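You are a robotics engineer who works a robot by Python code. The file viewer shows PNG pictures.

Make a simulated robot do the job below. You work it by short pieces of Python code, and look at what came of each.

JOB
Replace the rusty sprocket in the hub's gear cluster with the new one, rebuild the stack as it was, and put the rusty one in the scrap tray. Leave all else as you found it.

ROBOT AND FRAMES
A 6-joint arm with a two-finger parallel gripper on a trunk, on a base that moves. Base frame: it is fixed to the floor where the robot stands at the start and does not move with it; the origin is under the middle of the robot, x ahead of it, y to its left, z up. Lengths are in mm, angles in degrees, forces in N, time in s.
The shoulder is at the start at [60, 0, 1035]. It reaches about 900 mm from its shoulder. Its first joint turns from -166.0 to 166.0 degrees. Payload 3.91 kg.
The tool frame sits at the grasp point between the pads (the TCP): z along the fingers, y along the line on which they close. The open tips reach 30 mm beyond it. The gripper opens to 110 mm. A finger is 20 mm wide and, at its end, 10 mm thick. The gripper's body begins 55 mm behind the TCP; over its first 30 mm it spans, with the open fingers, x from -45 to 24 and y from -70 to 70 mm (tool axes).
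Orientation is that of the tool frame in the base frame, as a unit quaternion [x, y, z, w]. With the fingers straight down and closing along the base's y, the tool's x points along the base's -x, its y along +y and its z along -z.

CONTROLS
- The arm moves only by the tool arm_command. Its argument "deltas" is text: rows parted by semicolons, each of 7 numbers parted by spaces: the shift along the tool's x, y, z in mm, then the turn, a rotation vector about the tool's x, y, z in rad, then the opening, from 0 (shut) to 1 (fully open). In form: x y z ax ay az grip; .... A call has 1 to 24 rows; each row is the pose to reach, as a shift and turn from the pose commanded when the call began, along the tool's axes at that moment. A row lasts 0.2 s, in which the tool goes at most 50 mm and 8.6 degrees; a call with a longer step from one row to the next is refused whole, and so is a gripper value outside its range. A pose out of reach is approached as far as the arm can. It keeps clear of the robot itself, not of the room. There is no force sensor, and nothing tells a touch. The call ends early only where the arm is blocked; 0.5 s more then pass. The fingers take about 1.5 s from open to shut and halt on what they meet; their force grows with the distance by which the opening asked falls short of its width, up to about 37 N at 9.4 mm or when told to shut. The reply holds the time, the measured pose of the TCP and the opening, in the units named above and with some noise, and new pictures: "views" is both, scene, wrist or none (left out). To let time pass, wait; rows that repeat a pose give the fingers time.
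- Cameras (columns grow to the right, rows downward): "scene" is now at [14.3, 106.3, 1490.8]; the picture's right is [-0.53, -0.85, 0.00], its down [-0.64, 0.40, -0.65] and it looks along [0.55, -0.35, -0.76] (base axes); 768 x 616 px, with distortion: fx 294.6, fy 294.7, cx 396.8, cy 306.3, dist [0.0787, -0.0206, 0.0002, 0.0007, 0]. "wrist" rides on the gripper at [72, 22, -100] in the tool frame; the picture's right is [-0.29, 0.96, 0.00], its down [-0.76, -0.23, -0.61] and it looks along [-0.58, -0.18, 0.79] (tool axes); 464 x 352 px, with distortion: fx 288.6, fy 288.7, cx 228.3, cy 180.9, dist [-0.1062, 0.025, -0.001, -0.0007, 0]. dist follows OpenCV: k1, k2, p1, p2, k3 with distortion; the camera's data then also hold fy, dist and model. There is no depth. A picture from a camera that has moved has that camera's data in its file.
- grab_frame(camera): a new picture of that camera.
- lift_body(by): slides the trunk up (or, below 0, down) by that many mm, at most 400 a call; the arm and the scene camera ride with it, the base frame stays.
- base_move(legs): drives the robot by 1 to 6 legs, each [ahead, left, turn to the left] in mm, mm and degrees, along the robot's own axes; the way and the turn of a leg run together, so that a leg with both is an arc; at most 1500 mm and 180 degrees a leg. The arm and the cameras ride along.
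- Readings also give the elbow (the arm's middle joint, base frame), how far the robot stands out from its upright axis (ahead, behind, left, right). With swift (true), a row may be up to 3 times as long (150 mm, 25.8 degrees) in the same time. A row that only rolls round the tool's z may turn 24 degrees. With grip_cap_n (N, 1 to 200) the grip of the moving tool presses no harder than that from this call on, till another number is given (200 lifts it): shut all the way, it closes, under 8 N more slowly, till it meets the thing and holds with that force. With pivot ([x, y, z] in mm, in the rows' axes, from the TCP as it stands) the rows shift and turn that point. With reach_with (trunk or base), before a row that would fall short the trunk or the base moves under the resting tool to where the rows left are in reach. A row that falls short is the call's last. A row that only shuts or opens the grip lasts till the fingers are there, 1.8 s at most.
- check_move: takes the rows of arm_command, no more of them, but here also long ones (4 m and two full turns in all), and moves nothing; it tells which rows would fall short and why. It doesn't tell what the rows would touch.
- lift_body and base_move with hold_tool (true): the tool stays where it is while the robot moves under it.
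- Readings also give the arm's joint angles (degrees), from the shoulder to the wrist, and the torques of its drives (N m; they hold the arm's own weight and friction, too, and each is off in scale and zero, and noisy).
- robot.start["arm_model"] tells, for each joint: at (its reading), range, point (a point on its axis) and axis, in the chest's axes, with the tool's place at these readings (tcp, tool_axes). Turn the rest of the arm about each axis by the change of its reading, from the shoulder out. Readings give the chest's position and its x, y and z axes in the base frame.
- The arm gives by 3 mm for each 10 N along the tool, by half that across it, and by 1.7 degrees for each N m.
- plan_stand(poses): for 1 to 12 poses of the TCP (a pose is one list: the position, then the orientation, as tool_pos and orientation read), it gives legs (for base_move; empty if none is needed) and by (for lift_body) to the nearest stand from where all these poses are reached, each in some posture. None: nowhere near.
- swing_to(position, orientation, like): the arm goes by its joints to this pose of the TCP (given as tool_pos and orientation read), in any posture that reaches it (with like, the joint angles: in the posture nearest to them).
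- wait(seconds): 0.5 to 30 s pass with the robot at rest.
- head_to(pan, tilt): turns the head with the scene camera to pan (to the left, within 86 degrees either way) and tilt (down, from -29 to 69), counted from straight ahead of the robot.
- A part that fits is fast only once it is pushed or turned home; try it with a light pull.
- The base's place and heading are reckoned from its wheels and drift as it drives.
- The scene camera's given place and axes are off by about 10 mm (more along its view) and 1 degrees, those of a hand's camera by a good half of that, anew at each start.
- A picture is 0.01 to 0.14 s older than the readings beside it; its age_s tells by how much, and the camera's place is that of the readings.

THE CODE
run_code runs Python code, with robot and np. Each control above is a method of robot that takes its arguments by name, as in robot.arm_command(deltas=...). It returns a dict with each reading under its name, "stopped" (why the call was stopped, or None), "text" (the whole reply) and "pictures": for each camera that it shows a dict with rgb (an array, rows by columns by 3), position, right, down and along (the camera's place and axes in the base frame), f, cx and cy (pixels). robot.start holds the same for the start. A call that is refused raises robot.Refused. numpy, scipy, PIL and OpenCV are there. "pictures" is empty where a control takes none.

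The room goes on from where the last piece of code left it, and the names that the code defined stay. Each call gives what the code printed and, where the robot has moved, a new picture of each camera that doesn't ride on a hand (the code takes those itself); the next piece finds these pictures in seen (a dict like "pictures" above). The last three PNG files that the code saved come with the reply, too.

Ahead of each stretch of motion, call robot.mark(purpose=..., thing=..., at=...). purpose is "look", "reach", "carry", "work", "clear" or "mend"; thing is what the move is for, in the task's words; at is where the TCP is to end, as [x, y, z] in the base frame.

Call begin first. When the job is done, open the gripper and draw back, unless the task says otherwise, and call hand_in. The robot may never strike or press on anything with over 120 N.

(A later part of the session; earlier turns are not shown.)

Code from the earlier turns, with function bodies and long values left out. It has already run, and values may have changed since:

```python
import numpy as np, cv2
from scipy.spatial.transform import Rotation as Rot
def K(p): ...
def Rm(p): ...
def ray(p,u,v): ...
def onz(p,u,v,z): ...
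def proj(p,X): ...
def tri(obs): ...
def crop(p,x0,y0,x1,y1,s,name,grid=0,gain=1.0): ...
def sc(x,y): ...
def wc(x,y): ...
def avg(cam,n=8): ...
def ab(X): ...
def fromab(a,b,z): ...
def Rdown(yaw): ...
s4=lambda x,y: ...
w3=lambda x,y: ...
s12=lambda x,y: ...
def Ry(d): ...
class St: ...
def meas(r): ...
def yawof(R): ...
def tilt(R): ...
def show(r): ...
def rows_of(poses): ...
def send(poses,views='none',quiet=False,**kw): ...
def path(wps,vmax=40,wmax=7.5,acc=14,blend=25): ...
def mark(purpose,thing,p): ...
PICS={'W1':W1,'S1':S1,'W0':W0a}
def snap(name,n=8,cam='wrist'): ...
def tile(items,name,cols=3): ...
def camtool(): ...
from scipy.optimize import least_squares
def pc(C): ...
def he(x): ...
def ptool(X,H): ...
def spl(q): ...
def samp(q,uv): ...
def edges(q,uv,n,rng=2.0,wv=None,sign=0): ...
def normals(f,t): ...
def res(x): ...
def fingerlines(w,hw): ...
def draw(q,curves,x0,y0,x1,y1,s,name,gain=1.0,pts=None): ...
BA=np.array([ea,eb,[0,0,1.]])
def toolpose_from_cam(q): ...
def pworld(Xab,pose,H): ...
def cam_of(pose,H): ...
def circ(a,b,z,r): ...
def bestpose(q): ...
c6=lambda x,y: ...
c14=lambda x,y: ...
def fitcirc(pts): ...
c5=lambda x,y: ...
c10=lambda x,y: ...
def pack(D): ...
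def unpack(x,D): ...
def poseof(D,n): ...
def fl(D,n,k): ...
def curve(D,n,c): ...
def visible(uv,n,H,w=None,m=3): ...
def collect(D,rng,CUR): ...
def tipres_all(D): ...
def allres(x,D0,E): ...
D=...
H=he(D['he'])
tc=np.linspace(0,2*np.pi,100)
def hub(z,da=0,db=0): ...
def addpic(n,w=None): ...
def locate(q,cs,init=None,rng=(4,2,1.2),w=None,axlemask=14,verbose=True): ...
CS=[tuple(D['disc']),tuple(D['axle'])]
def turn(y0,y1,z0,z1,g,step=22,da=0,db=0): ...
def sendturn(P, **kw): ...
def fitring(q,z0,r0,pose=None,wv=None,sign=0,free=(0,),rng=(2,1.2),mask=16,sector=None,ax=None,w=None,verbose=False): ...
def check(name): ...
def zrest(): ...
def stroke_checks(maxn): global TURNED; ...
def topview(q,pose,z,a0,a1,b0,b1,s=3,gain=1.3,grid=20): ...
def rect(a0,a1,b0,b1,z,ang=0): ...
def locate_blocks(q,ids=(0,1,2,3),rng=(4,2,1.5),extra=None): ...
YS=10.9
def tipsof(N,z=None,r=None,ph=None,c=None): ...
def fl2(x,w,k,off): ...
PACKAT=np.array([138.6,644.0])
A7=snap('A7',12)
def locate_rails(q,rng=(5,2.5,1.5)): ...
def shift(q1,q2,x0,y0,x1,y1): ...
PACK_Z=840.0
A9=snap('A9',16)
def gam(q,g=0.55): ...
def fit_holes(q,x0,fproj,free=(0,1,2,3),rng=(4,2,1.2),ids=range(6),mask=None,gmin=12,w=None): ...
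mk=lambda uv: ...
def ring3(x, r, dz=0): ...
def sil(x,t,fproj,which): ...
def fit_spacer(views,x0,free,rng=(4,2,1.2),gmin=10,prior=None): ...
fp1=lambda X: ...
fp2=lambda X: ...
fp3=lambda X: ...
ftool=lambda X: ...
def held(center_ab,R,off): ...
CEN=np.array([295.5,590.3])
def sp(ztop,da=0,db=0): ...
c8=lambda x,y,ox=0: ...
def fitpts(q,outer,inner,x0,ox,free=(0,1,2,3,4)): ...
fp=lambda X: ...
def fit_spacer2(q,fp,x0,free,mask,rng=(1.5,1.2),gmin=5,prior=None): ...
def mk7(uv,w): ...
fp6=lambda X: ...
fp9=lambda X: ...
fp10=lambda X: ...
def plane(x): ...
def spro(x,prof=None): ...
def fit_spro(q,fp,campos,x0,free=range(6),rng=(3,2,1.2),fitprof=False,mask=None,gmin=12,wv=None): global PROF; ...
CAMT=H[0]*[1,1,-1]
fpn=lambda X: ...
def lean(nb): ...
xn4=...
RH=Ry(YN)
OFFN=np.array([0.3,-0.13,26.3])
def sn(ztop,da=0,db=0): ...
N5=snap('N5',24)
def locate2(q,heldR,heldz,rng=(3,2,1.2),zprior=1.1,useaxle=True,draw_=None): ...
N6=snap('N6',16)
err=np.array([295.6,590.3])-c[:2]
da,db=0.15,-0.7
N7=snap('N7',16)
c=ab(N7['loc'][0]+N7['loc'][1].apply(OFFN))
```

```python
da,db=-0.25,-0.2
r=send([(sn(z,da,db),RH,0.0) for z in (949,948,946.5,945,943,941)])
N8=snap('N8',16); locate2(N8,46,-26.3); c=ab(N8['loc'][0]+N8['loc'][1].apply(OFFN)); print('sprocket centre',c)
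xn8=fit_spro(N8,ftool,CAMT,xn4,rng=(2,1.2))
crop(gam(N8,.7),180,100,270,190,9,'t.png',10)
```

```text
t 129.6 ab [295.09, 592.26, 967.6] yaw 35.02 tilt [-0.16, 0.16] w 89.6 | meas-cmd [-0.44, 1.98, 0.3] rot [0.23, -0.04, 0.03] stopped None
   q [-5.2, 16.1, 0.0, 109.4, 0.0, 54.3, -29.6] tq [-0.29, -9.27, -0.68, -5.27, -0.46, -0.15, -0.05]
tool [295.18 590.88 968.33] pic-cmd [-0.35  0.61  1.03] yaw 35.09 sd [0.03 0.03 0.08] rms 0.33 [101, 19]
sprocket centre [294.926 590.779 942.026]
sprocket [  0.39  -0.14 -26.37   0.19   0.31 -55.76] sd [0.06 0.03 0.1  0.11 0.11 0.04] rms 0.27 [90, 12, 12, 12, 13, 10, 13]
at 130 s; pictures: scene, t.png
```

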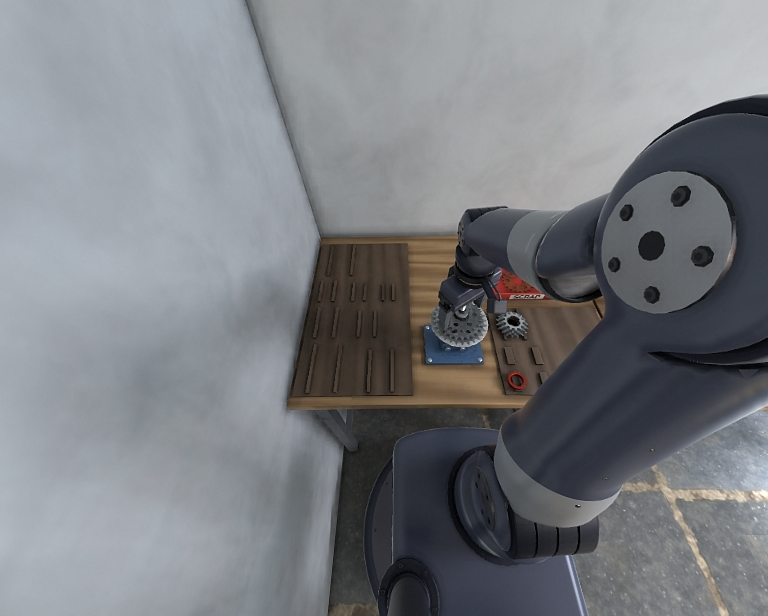

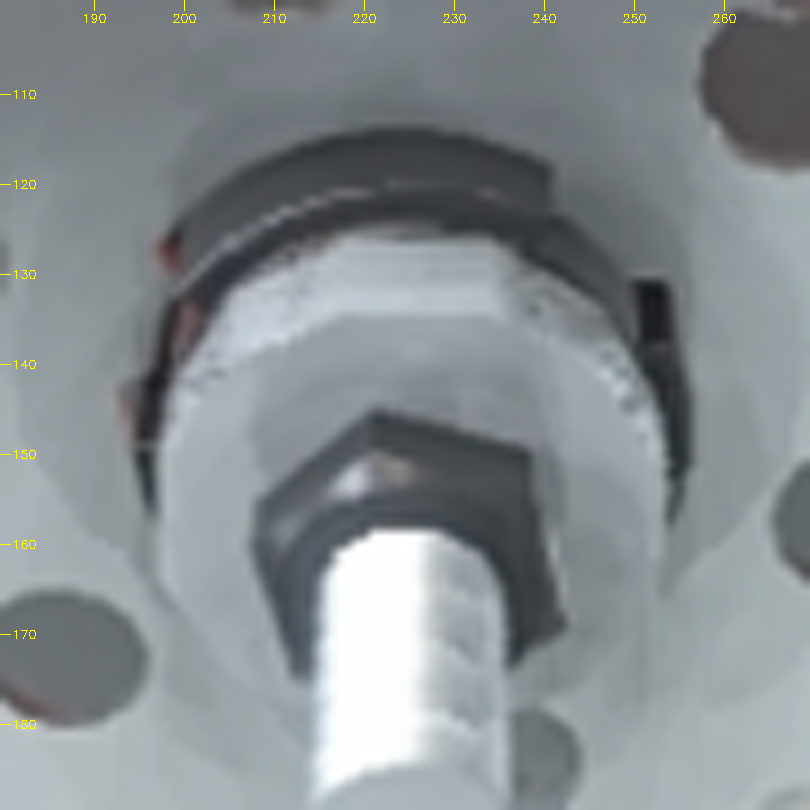

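```python
da,db=0.05,-0.3
r=send([(sn(z,da,db),RH,0.0) for z in (938.5,934.5,930.5,927.5,925.5,924.2,923.8)])
N9=snap('N9',16); locate2(N9,46,-26.3,zprior=2.2); c=ab(N9['loc'][0]+N9['loc'][1].apply(OFFN)); print('sprocket centre',c)
xn9=fit_spro(N9,ftool,CAMT,xn4,rng=(2,1.2))
crop(N9,100,20,360,240,5,'t.png',10,1.2)
```

```text
t 131.1 ab [294.31, 591.62, 951.7] yaw 35.14 tilt [-0.16, 0.16] w 89.6 | meas-cmd [-1.52, 1.45, 1.6] rot [0.23, -0.04, -0.09] stopped None
   q [-5.5, 18.0, 0.0, 110.6, 0.0, 51.3, -29.3] tq [-0.53, -8.46, -0.53, -5.09, -0.06, -0.31, 0.02]
tool [295.89 590.21 952.51] pic-cmd [0.06 0.04 2.41] yaw 35.14 sd [0.03 0.03 0.05] rms 0.28 [175, 15]
sprocket centre [295.582 590.11  926.214]
sprocket [  0.35  -0.15 -26.38   0.3    0.17 -55.71] sd [0.06 0.03 0.09 0.11 0.1  0.05] rms 0.25 [90, 12, 13, 13, 13, 6, 8]
at 131 s; pictures: scene, t.png
```

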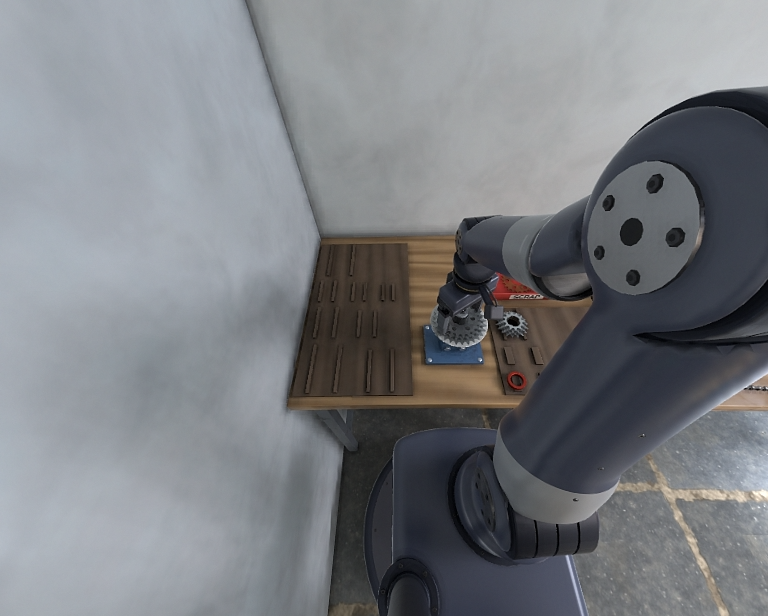

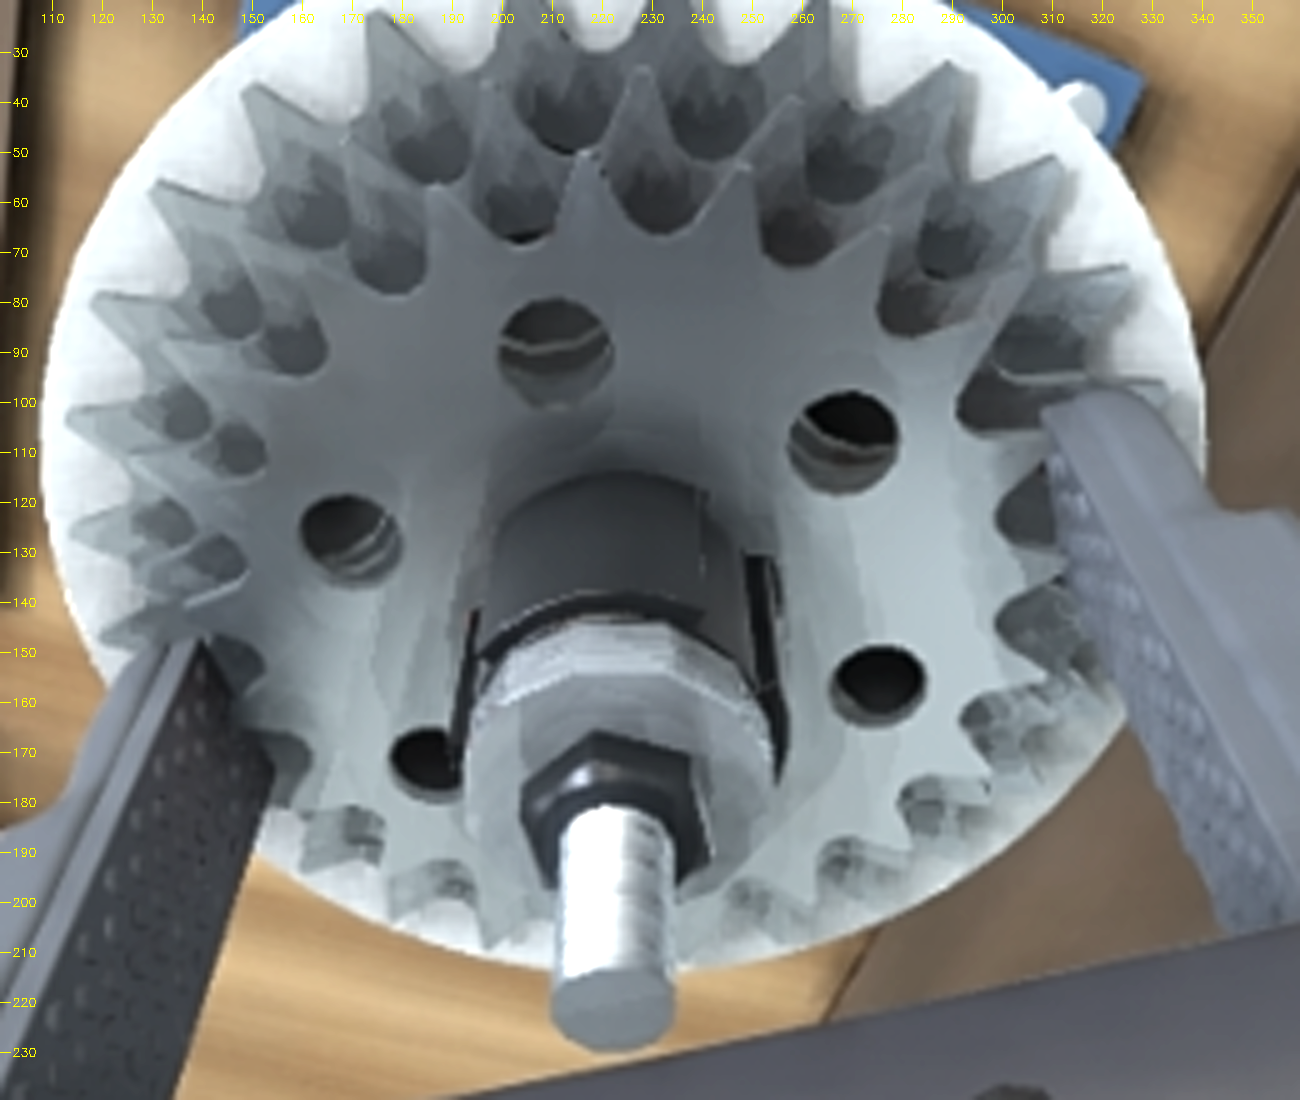

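```python
mark('clear','new sprocket',sn(1000,da,db))
tg=fromab(*PACKAT,868)
P=[(sn(925.1,da,db),RH,0.0),(sn(925.1,da,db),RH,0.92)]
r=send(P,quiet=True)
P=path([(sn(1004,da,db),RH,0.92),(fromab(185,628,1028),Ry(20),0.85),(fromab(*PACKAT,945),Ry(YS),0.8),(tg,Ry(YS),0.8)],vmax=42,acc=14,blend=14)
for p,R,g in P: print(ab(p).round(0),end='; ')
mark('reach','upper sprockets',fromab(*PACKAT,PACK_Z))
r=send(P)
D1=snap('D1',48); locate_rails(D1)
def stretch(q,lo,hi,g=0.8): return (255*np.clip((q['rgb'].astype(float)-lo)/(hi-lo),0,1)**g).astype(np.uint8)
tile([(stretch(D1,0,90),185,100,265,175,9,1.0),(stretch(A9,0,90),185,120,265,195,9,1.0)],'t.png',2)
crop(D1,100,10,360,230,4,'w.png',20,1.2)
```

```text
[296. 590. 962.]; [296. 590. 985.]; [ 296.  590. 1020.]; [ 268.  600. 1030.]; [ 231.  612. 1029.]; [ 194.  625. 1028.]; [ 171.  633. 1003.]; [152. 639. 969.]; [139. 644. 933.]; [139. 644. 899.]; [139. 644. 878.]; [139. 644. 868.]; t 135.0 ab [138.85, 644.69, 869.2] yaw 10.90 tilt [0.06, 0.1] w 88.3 | meas-cmd [0.25, 0.69, 1.2] rot [-0.04, -0.11, -0.0] stopped None
   q [18.5, 37.1, 0.0, 100.5, 0.3, 42.3, -29.4] tq [-0.75, -14.39, -0.74, -4.27, -0.12, -0.06, 0.08]
tool by rails [140.64 644.03 870.55] pic-cmd [2.04 0.03 2.55] 0.59
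at 135 s; pictures: scene, t.png, w.png
```

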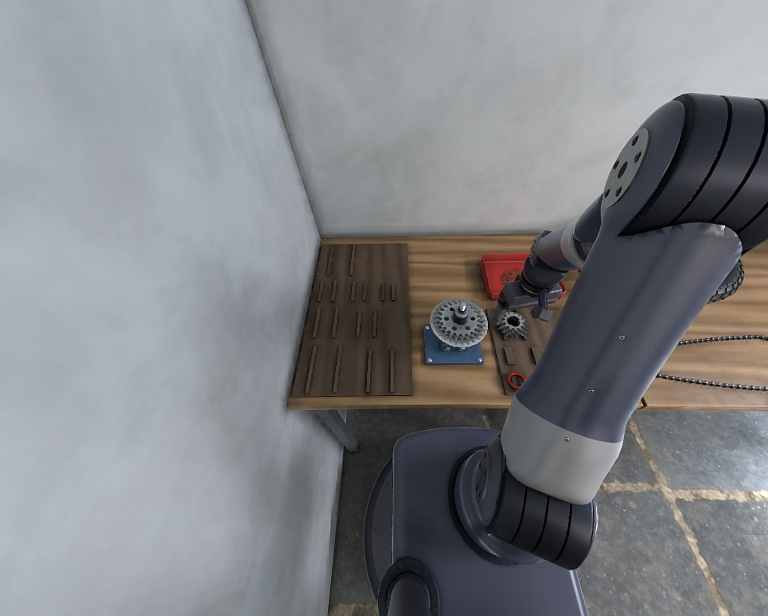

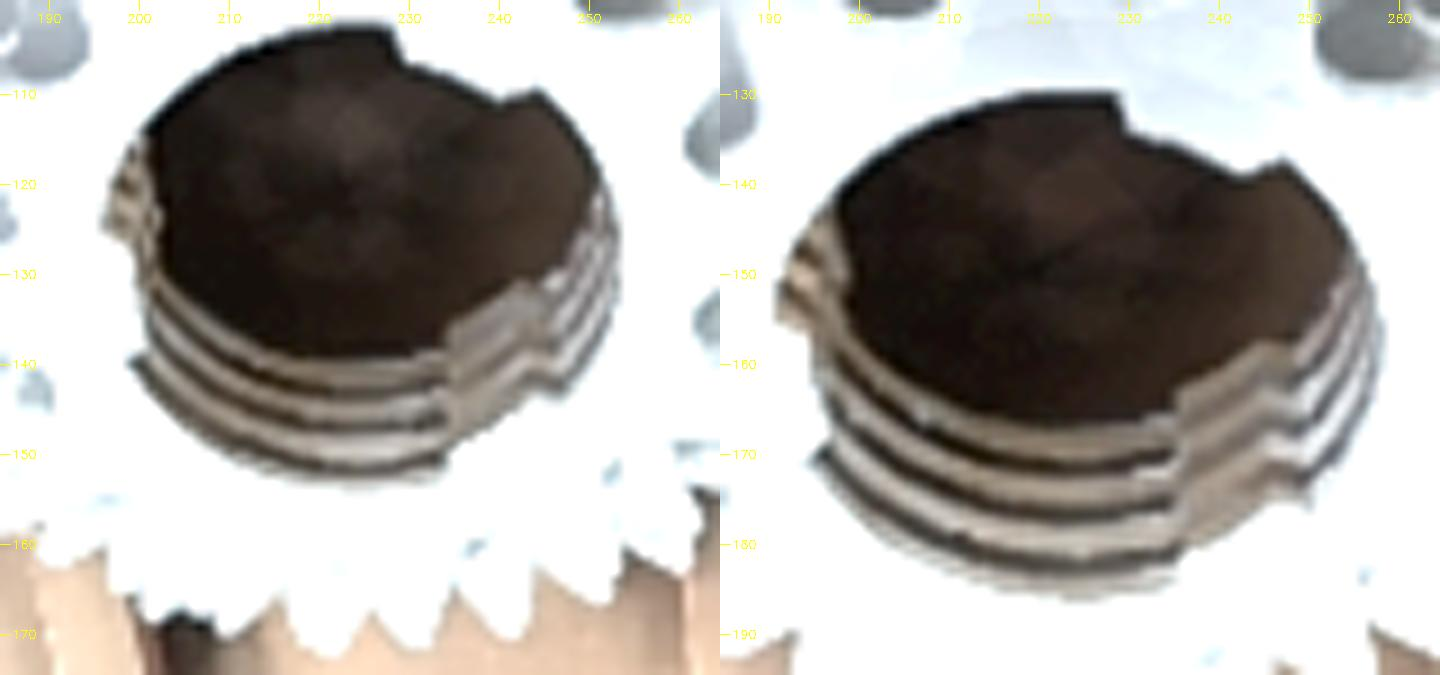

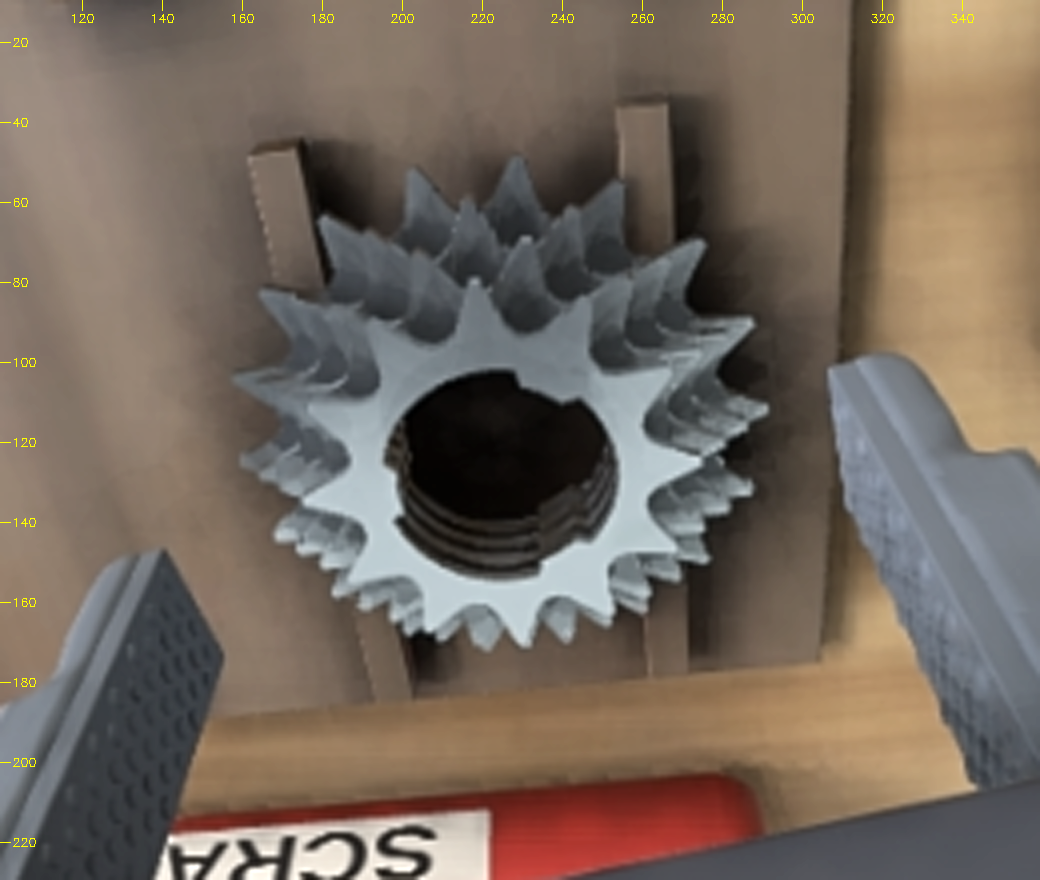

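```python
r=send(path([(fromab(*PACKAT,PACK_Z),Ry(YS),0.78)],vmax=12,acc=7))
D2=snap('D2',24); locate_rails(D2)
print('vs held',shift(A7,D2,185,95,270,195),'12T',shift(A7,D2,180,170,270,205),'18T near',shift(A7,D2,190,60,265,80))
def pack_offset(q,ref=None):
    """shift of the pack in the tool frame against the first grip, from an affine image match"""
    ref=ref or A7
    a=cv2.cvtColor(ref['rgb'],cv2.COLOR_RGB2GRAY).astype(np.float32); b=cv2.cvtColor(q['rgb'],cv2.COLOR_RGB2GRAY).astype(np.float32)
    x0,y0,x1,y1=165,75,285,200
    M=np.array([[1,0,x0],[0,1,y0]],np.float32); cc,M=cv2.findTransformECC(a[y0:y1,x0:x1],b,M,cv2.MOTION_AFFINE,(3,200,1e-7),None,1)
    X=circ(0,0,-19,28)(np.linspace(0,2*np.pi,12,endpoint=False)); uv=ftool(X); uv2=(uv-[x0,y0])@M[:,:2].T+M[:,2]
    f=least_squares(lambda d:(ftool(X@Rot.from_euler('z',d[3],degrees=True).as_matrix().T+d[:3])-uv2).ravel(),np.zeros(4)); print('pack offset x,y,up,turn',f.x.round(2),'cc',round(cc,3)); return f.x
po=pack_offset(D2); pack_offset(A9); pack_offset(A6)
```

```text
t 136.3 ab [138.91, 644.96, 841.2] yaw 10.90 tilt [0.19, -0.13] w 86.6 | meas-cmd [0.31, 0.96, 1.2] rot [-0.21, 0.09, -0.0] stopped None
   q [18.5, 41.0, 0.0, 100.8, 0.2, 38.3, -29.4] tq [-0.66, -15.6, -0.61, -3.57, -0.14, -0.09, 0.03]
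tool by rails [140.53 644.15 842.26] pic-cmd [1.93 0.15 2.26] 0.7
vs held (array([ 0.27, -0.84]), 0.997) 12T (array([ 0.2 , -0.79]), 0.996) 18T near (array([ 0.21, -0.83]), 0.989)
pack offset x,y,up,turn [ 0.23  0.19 -0.34 -0.02] cc 0.993
pack offset x,y,up,turn [-0.44 -0.19  0.57 -0.  ] cc 0.992
pack offset x,y,up,turn [-0.09 -0.02 -0.11  0.02] cc 0.956
at 136 s; pictures: scene
```

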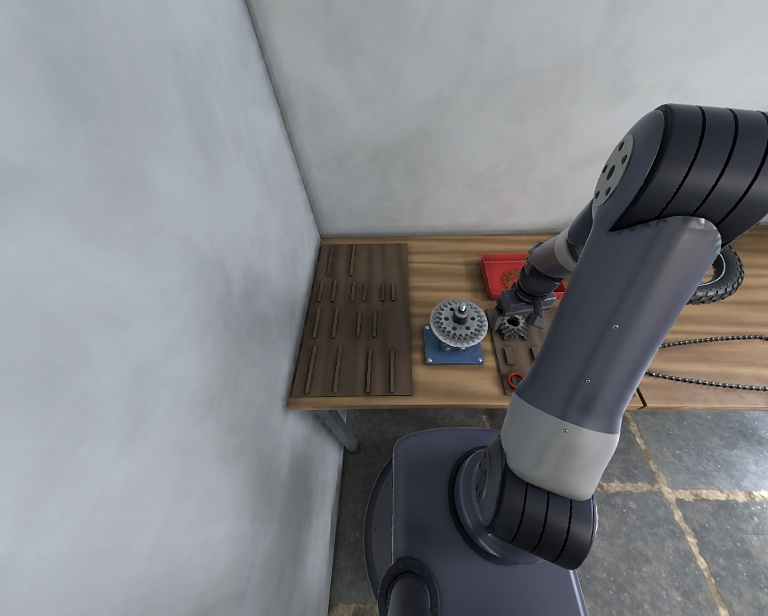

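```python
r=send([(fromab(*PACKAT,PACK_Z-0.5),Ry(YS),0.78),(fromab(*PACKAT,PACK_Z-0.5),Ry(YS),0.0)])
D3=snap('D3',12); pack_offset(D3)
mark('carry','upper sprockets',fromab(*PACKAT,858))
r=send(path([(fromab(*PACKAT,858),Ry(YS),0.0)],vmax=7,acc=4))
D4=snap('D4',48); pack_offset(D4)
tile([(gam(D4,.55),180,115,270,195,8,1.0),(gam(A6,.55),180,115,270,195,8,1.0)],'t.png',2)
crop(D4,100,10,360,230,4,'w.png',20,1.3)
```

```text
t 137.3 ab [139.1, 645.21, 840.8] yaw 10.90 tilt [0.03, -0.16] w 76.5 | meas-cmd [0.5, 1.21, 1.3] rot [-0.06, 0.15, -0.0] stopped None
   q [18.4, 41.1, 0.0, 100.7, 0.1, 38.2, -29.2] tq [-0.38, -14.37, -0.45, -2.86, 0.01, 0.09, -0.1]
pack offset x,y,up,turn [0.82 0.04 0.09 0.01] cc 0.995
t 138.7 ab [139.08, 645.79, 858.6] yaw 10.90 tilt [0.03, -0.16] w 76.5 | meas-cmd [0.48, 1.79, 0.6] rot [-0.06, 0.15, -0.0] stopped None
   q [18.5, 38.5, 0.0, 100.6, 0.1, 41.0, -29.2] tq [-1.06, -15.7, -0.71, -4.52, -0.13, -0.08, 0.02]
pack offset x,y,up,turn [0.77 0.03 0.01 0.03] cc 0.952
at 139 s; pictures: scene, t.png, w.png
```

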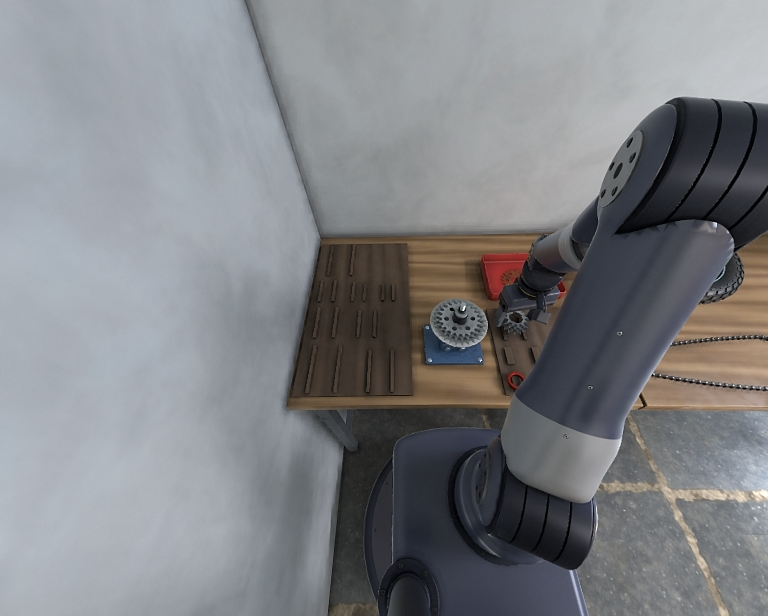

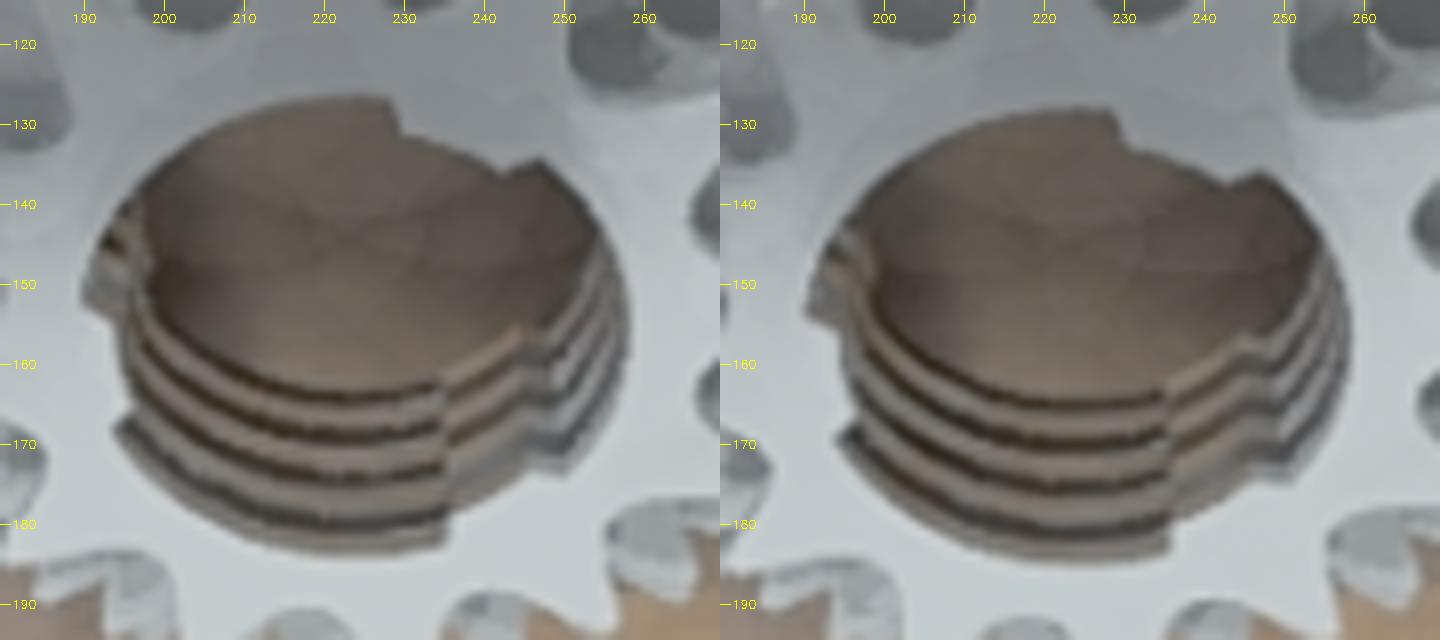

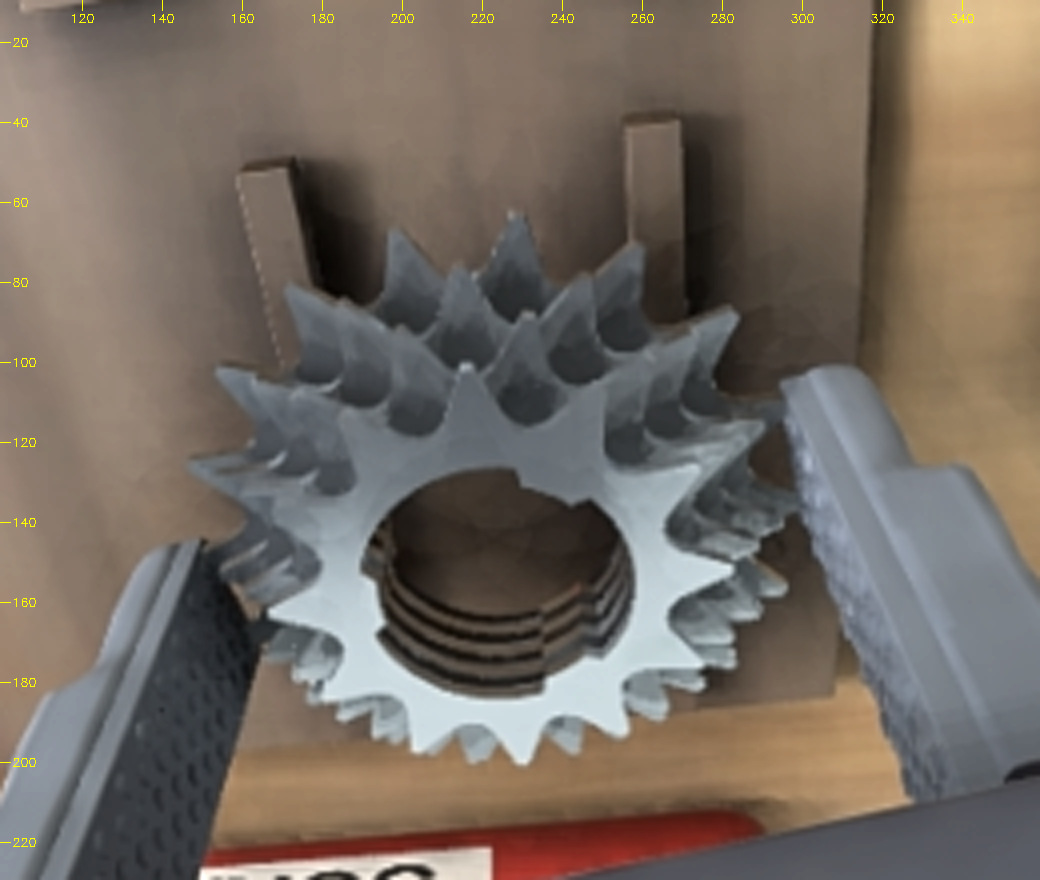

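```python
def fit_bore(q,x0,free=(0,1,2),rng=(3,1.5,1.0)):
    x=np.array(x0,float); free=list(free)
    ang=np.arange(0,360,3.); ang=ang[np.abs((ang-(-80.0)+60)%120-60)>20]; t=np.radians(ang)
    for rg in rng:
        fn=lambda t,x=x:ftool(circ(x[0],x[1],x[2],x[3])(t)); uv=fn(t); nn=normals(fn,t); nn*=np.sign(((uv-uv.mean(0))*nn).sum(1))[:,None]
        e,g=edges(q,uv,nn,rg,wv=(.2,.3,.5),sign=1); ok=g>10
        def rs(y):
            xx=x.copy(); xx[free]=y; return ((fn(t[ok],xx)-e[ok])*nn[ok]).sum(1)/.3
        f=least_squares(rs,x[free],loss='soft_l1'); x=x.copy(); x[free]=f.x
    print('12T bore',x.round(2),'rms',round(f.fun.std()*.3,2),ok.sum()); return x
for n in ('A5','A6','D4'): xb=fit_bore(PICS[n],[0,0,-11.9,16.4],free=(0,1,3))
for n in ('A3','A4','A5'): pack_offset(PICS[n])
# layers against the first carry
for nm,box in (('18T',(190,60,265,76)),('16T',(207,75,224,92)),('14T',(222,86,242,104)),('12T',(185,100,260,135)),('12T far',(180,180,270,203))): print(nm,shift(A6,D4,*box))
def tipsT(N,h,r,c): return circ(c[0],c[1],h,r)(np.radians(-80.0)+np.arange(N)*2*np.pi/N)
pts=np.vstack([ftool(tipsT(N,h,r,xb)) for N,h,r in ((12,-11.9,28),(14,-16.9,32.05),(16,-21.9,36.1),(18,-26.9,40.15))])
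draw(D4,[ftool(circ(xb[0],xb[1],h,16.4)(np.linspace(2.9,3.5,12))) for h in (-11.9,-16.9,-21.9,-26.9,-31.9)],140,55,310,210,8,'t.png',1.4,pts=pts)
```

```text
12T bore [  0.04  -0.23 -11.9   16.48] rms 0.19 76
12T bore [  0.14  -0.12 -11.9   16.5 ] rms 0.11 78
12T bore [  0.86  -0.08 -11.9   16.54] rms 0.12 78
pack offset x,y,up,turn [0.06 0.24 0.01 0.48] cc 0.414
pack offset x,y,up,turn [0.18 0.36 0.49 0.2 ] cc 0.383
pack offset x,y,up,turn [0.38 0.09 0.62 0.18] cc 0.646
18T (array([ 0.24, -1.68]), 0.961)
16T (array([-0.4 , -1.64]), 0.912)
14T (array([-0.38, -1.68]), 0.98)
12T (array([-0.49, -1.63]), 0.992)
12T far (array([-0.37, -1.01]), 0.993)
at 139 s; pictures: t.png
```

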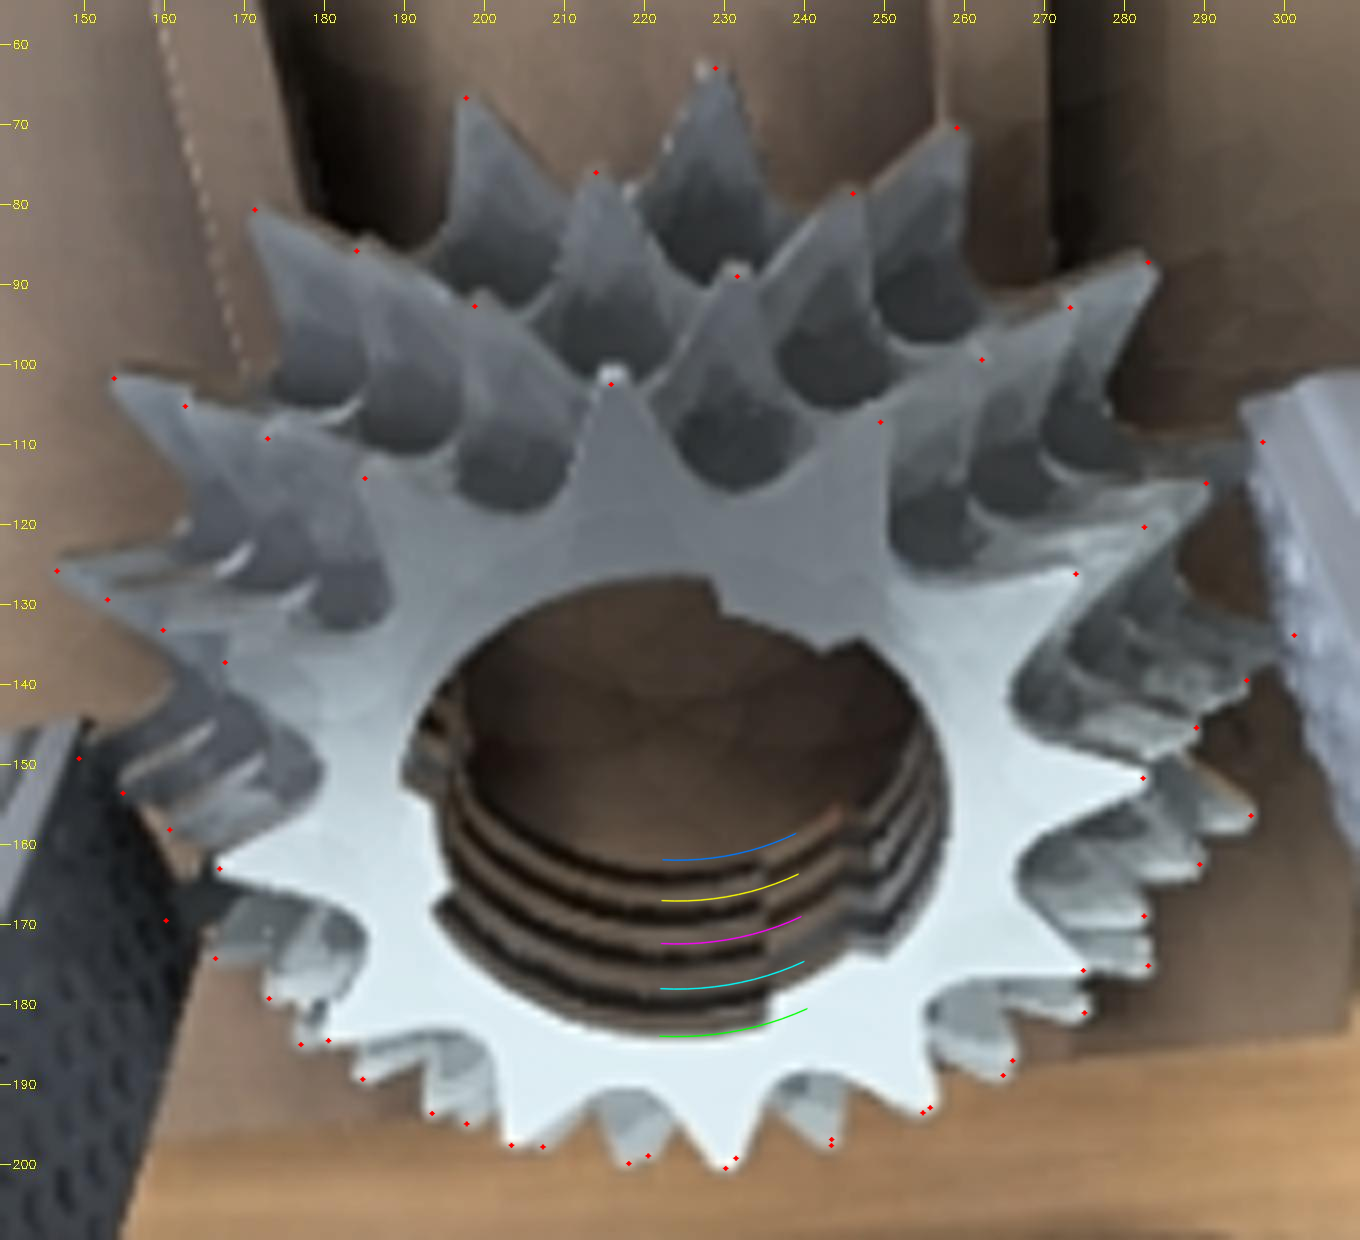

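```python
RP=Ry(YS); OFFP=np.array([0.86,-0.05,26.9])
def pk(ztop,da=0,db=0): return held((CEN[0]+0.1+da,CEN[1]+db,ztop),RP,OFFP)
P=path([(fromab(*PACKAT,940),RP,0.0),(fromab(165,636,1028),RP,0.0),(pk(1001.5),RP,0.0),(pk(960,0,0),RP,0.0,10)],vmax=19,acc=3.5,blend=16)
for p,R,g in P: print(ab(p+R.apply(OFFP)).round(0),end='; ')
print(len(P))
mark('carry','upper sprockets',pk(931))
r=send(P)
D5=snap('D5',32); locate2(D5,40,-26.9); print('pack centre',ab(D5['loc'][0]+D5['loc'][1].apply(OFFP))); fit_bore(D5,xb,free=(0,1,3))
crop(gam(D5,.7),140,55,310,215,7,'t.png',10)
```

```text
[138. 643. 834.]; [138. 643. 841.]; [138. 643. 850.]; [138. 643. 864.]; [138. 643. 881.]; [138. 643. 899.]; [140. 643. 918.]; [145. 641. 936.]; [151. 639. 954.]; [156. 638. 972.]; [162. 636. 989.]; [ 172.  633. 1000.]; [ 189.  627. 1001.]; [ 207.  621. 1001.]; [ 225.  615. 1001.]; [ 243.  608. 1001.]; [ 261.  602. 1001.]; [ 277.  597. 1001.]; [ 288.  593. 1000.]; [293. 591. 995.]; [296. 590. 988.]; [296. 590. 978.]; [296. 590. 968.]; [296. 590. 962.]; [296. 590. 960.]; 25
t 144.3 ab [295.81, 591.53, 988.3] yaw 10.91 tilt [0.13, -0.22] w 76.5 | meas-cmd [-0.01, 0.39, 1.4] rot [-0.17, 0.19, -0.0] stopped None
   q [-5.2, 14.1, 0.0, 107.6, 0.1, 58.4, -5.5] tq [-0.44, -9.81, -0.55, -5.79, -0.1, -0.17, 0.04]
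tool [295.22 591.42 987.96] pic-cmd [-0.59  0.28  1.06] yaw 10.94 sd [0.03 0.04 0.09] rms 0.38 [103, 31]
pack centre [295.052 590.497 961.059]
12T bore [  0.87  -0.1  -11.9   16.52] rms 0.18 73
at 144 s; pictures: scene, t.png
```

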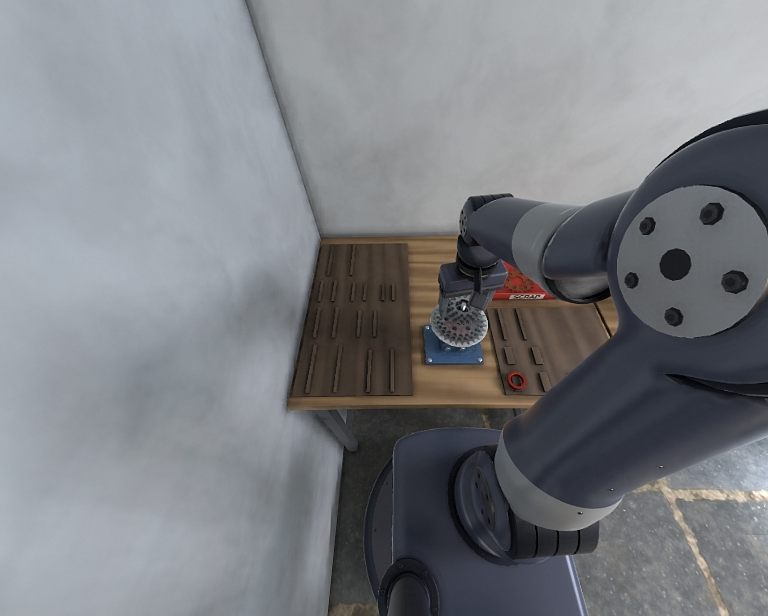

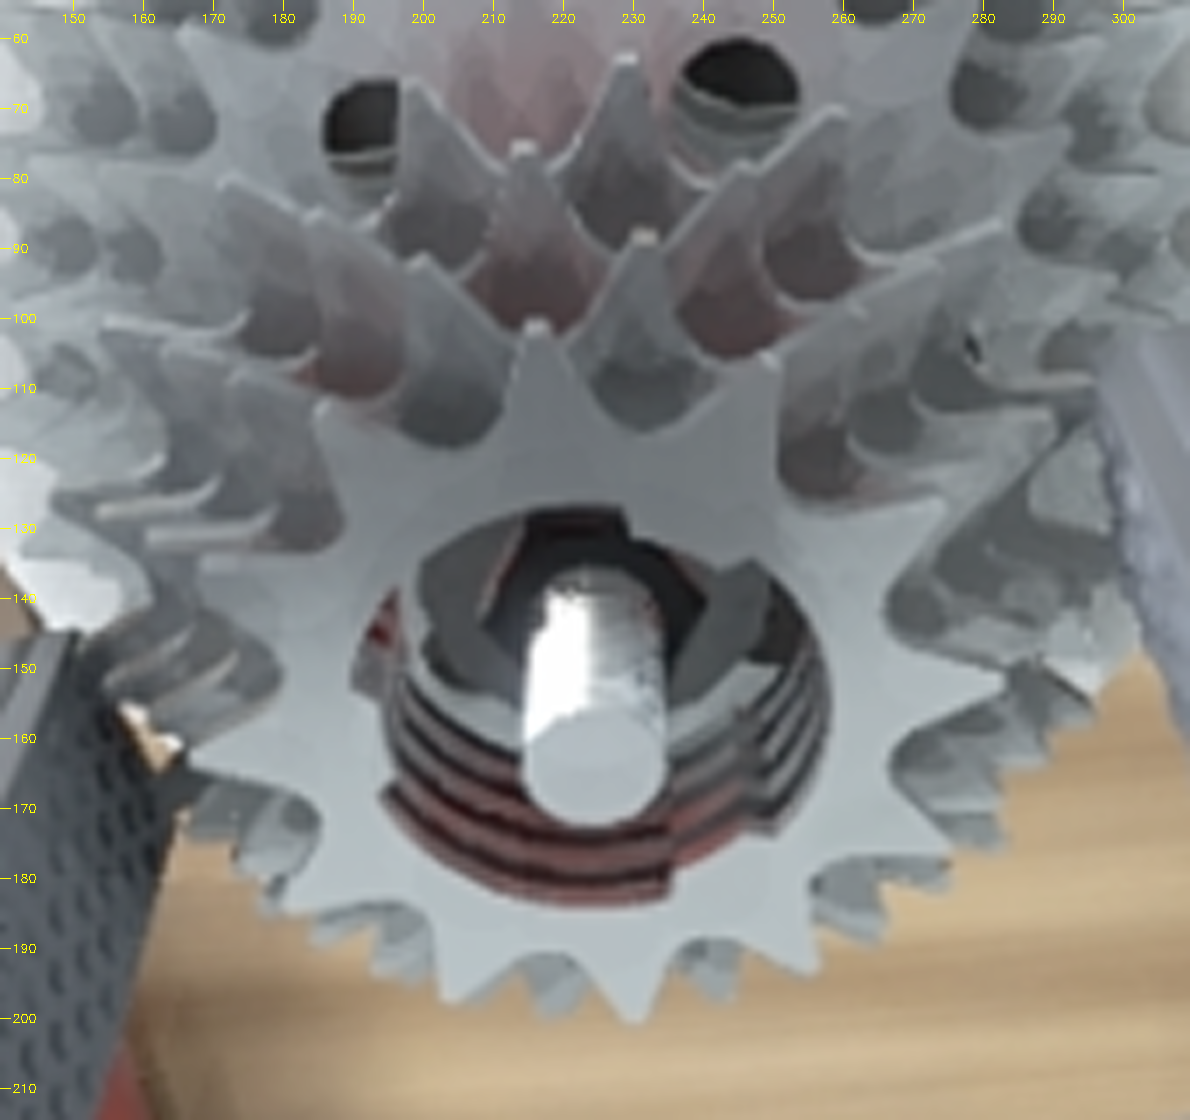

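```python
da,db=0.12,0.0
r=send([(pk(z,da,db),RP,0.0) for z in (959,958,957.2)])
D6=snap('D6',16); locate2(D6,40,-26.9); c=ab(D6['loc'][0]+D6['loc'][1].apply(OFFP)); err=np.array([295.55,590.3])-c[:2]; print('pack centre',c,err)
if np.hypot(*err)<0.75:
    da+=err[0]*0.45; db+=err[1]*0.6
    r=send([(pk(z,da,db),RP,0.0) for z in (956.4,955.4,954.2,953,952.2)])
    D7=snap('D7',16); locate2(D7,40,-26.9); c=ab(D7['loc'][0]+D7['loc'][1].apply(OFFP)); err=np.array([295.55,590.3])-c[:2]; print('pack centre',c,err); fit_bore(D7,xb,free=(0,1,3))
crop(gam(list(PICS.values())[-1],.7),140,55,310,215,7,'t.png',10)
```

```text
t 145.3 ab [295.89, 592.31, 985.0] yaw 11.05 tilt [0.03, -0.16] w 76.5 | meas-cmd [-0.04, 1.17, 0.9] rot [-0.06, 0.15, -0.15] stopped None
   q [-5.3, 14.4, 0.0, 107.8, 0.1, 57.8, -5.5] tq [-0.27, -9.94, -0.54, -6.02, -0.09, -0.18, -0.05]
tool [295.46 591.52 985.12] pic-cmd [-0.48  0.39  1.02] yaw 11.06 sd [0.03 0.04 0.1 ] rms 0.36 [102, 27]
pack centre [295.279 590.612 958.224] [ 0.271 -0.312]
t 146.6 ab [296.64, 592.44, 981.2] yaw 11.05 tilt [0.03, -0.16] w 76.5 | meas-cmd [0.59, 1.49, 2.1] rot [-0.06, 0.15, -0.15] stopped None
   q [-5.3, 14.9, 0.0, 108.2, 0.1, 57.0, -5.4] tq [-0.48, -9.39, -0.56, -6.05, -0.04, -0.2, -0.08]
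tool [295.68 591.42 980.9 ] pic-cmd [-0.38  0.48  1.8 ] yaw 10.99 sd [0.03 0.04 0.09] rms 0.36 [102, 26]
pack centre [295.521 590.516 953.999] [ 0.029 -0.216]
12T bore [  0.86  -0.08 -11.9   16.53] rms 0.13 77
at 147 s; pictures: scene, t.png
```

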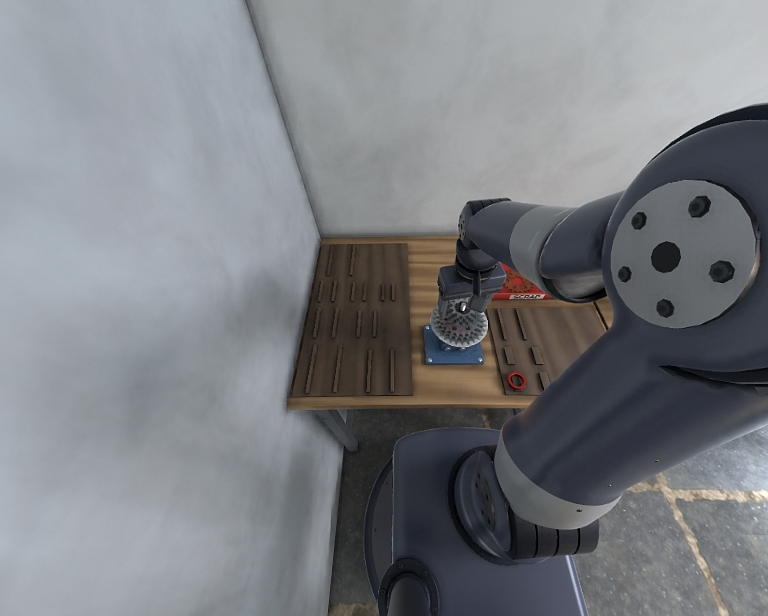

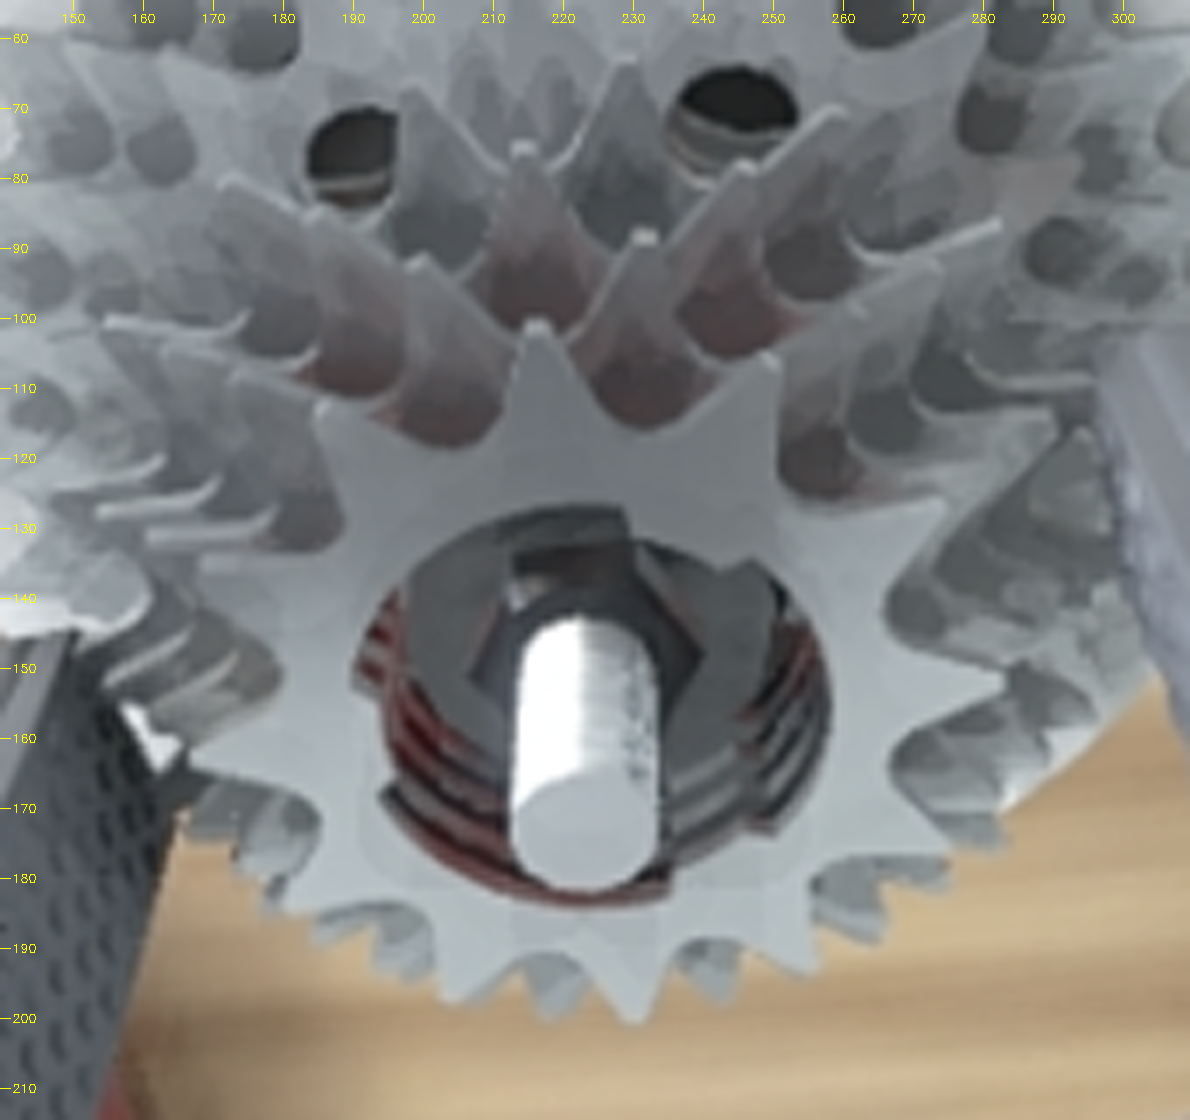

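```python
db-=0.1
r=send([(pk(z,da,db),RP,0.0) for z in (951.2,949.8,948.3,946.8,945.3,943.8,942.3,941.3)])
D8=snap('D8',16); locate2(D8,40,-26.9); c=ab(D8['loc'][0]+D8['loc'][1].apply(OFFP)); err=np.array([295.55,590.3])-c[:2]; print('pack centre',c,err)
print('12T',shift(D7,D8,190,98,255,124),'14T',shift(D7,D8,222,84,242,104),'16T',shift(D7,D8,207,73,224,92))
crop(gam(D8,.7),140,55,310,215,7,'t.png',10)
```

```text
t 148.6 ab [295.23, 592.59, 968.8] yaw 10.90 tilt [0.03, -0.16] w 76.3 | meas-cmd [-0.82, 1.74, 0.6] rot [-0.06, 0.15, -0.0] stopped None
   q [-5.4, 16.2, 0.0, 109.1, 0.1, 54.9, -5.3] tq [-0.39, -9.66, -0.6, -5.47, -0.01, -0.16, -0.04]
tool [296.04 591.14 969.5 ] pic-cmd [-0.01  0.29  1.3 ] yaw 10.92 sd [0.03 0.03 0.07] rms 0.26 [114, 21]
pack centre [295.846 590.235 942.604] [-0.296  0.065]
12T (array([-0.1 , -1.06]), 0.968) 14T (array([-0.08, -0.85]), 0.945) 16T (array([-0.02, -0.4 ]), 0.857)
at 149 s; pictures: scene, t.png
```

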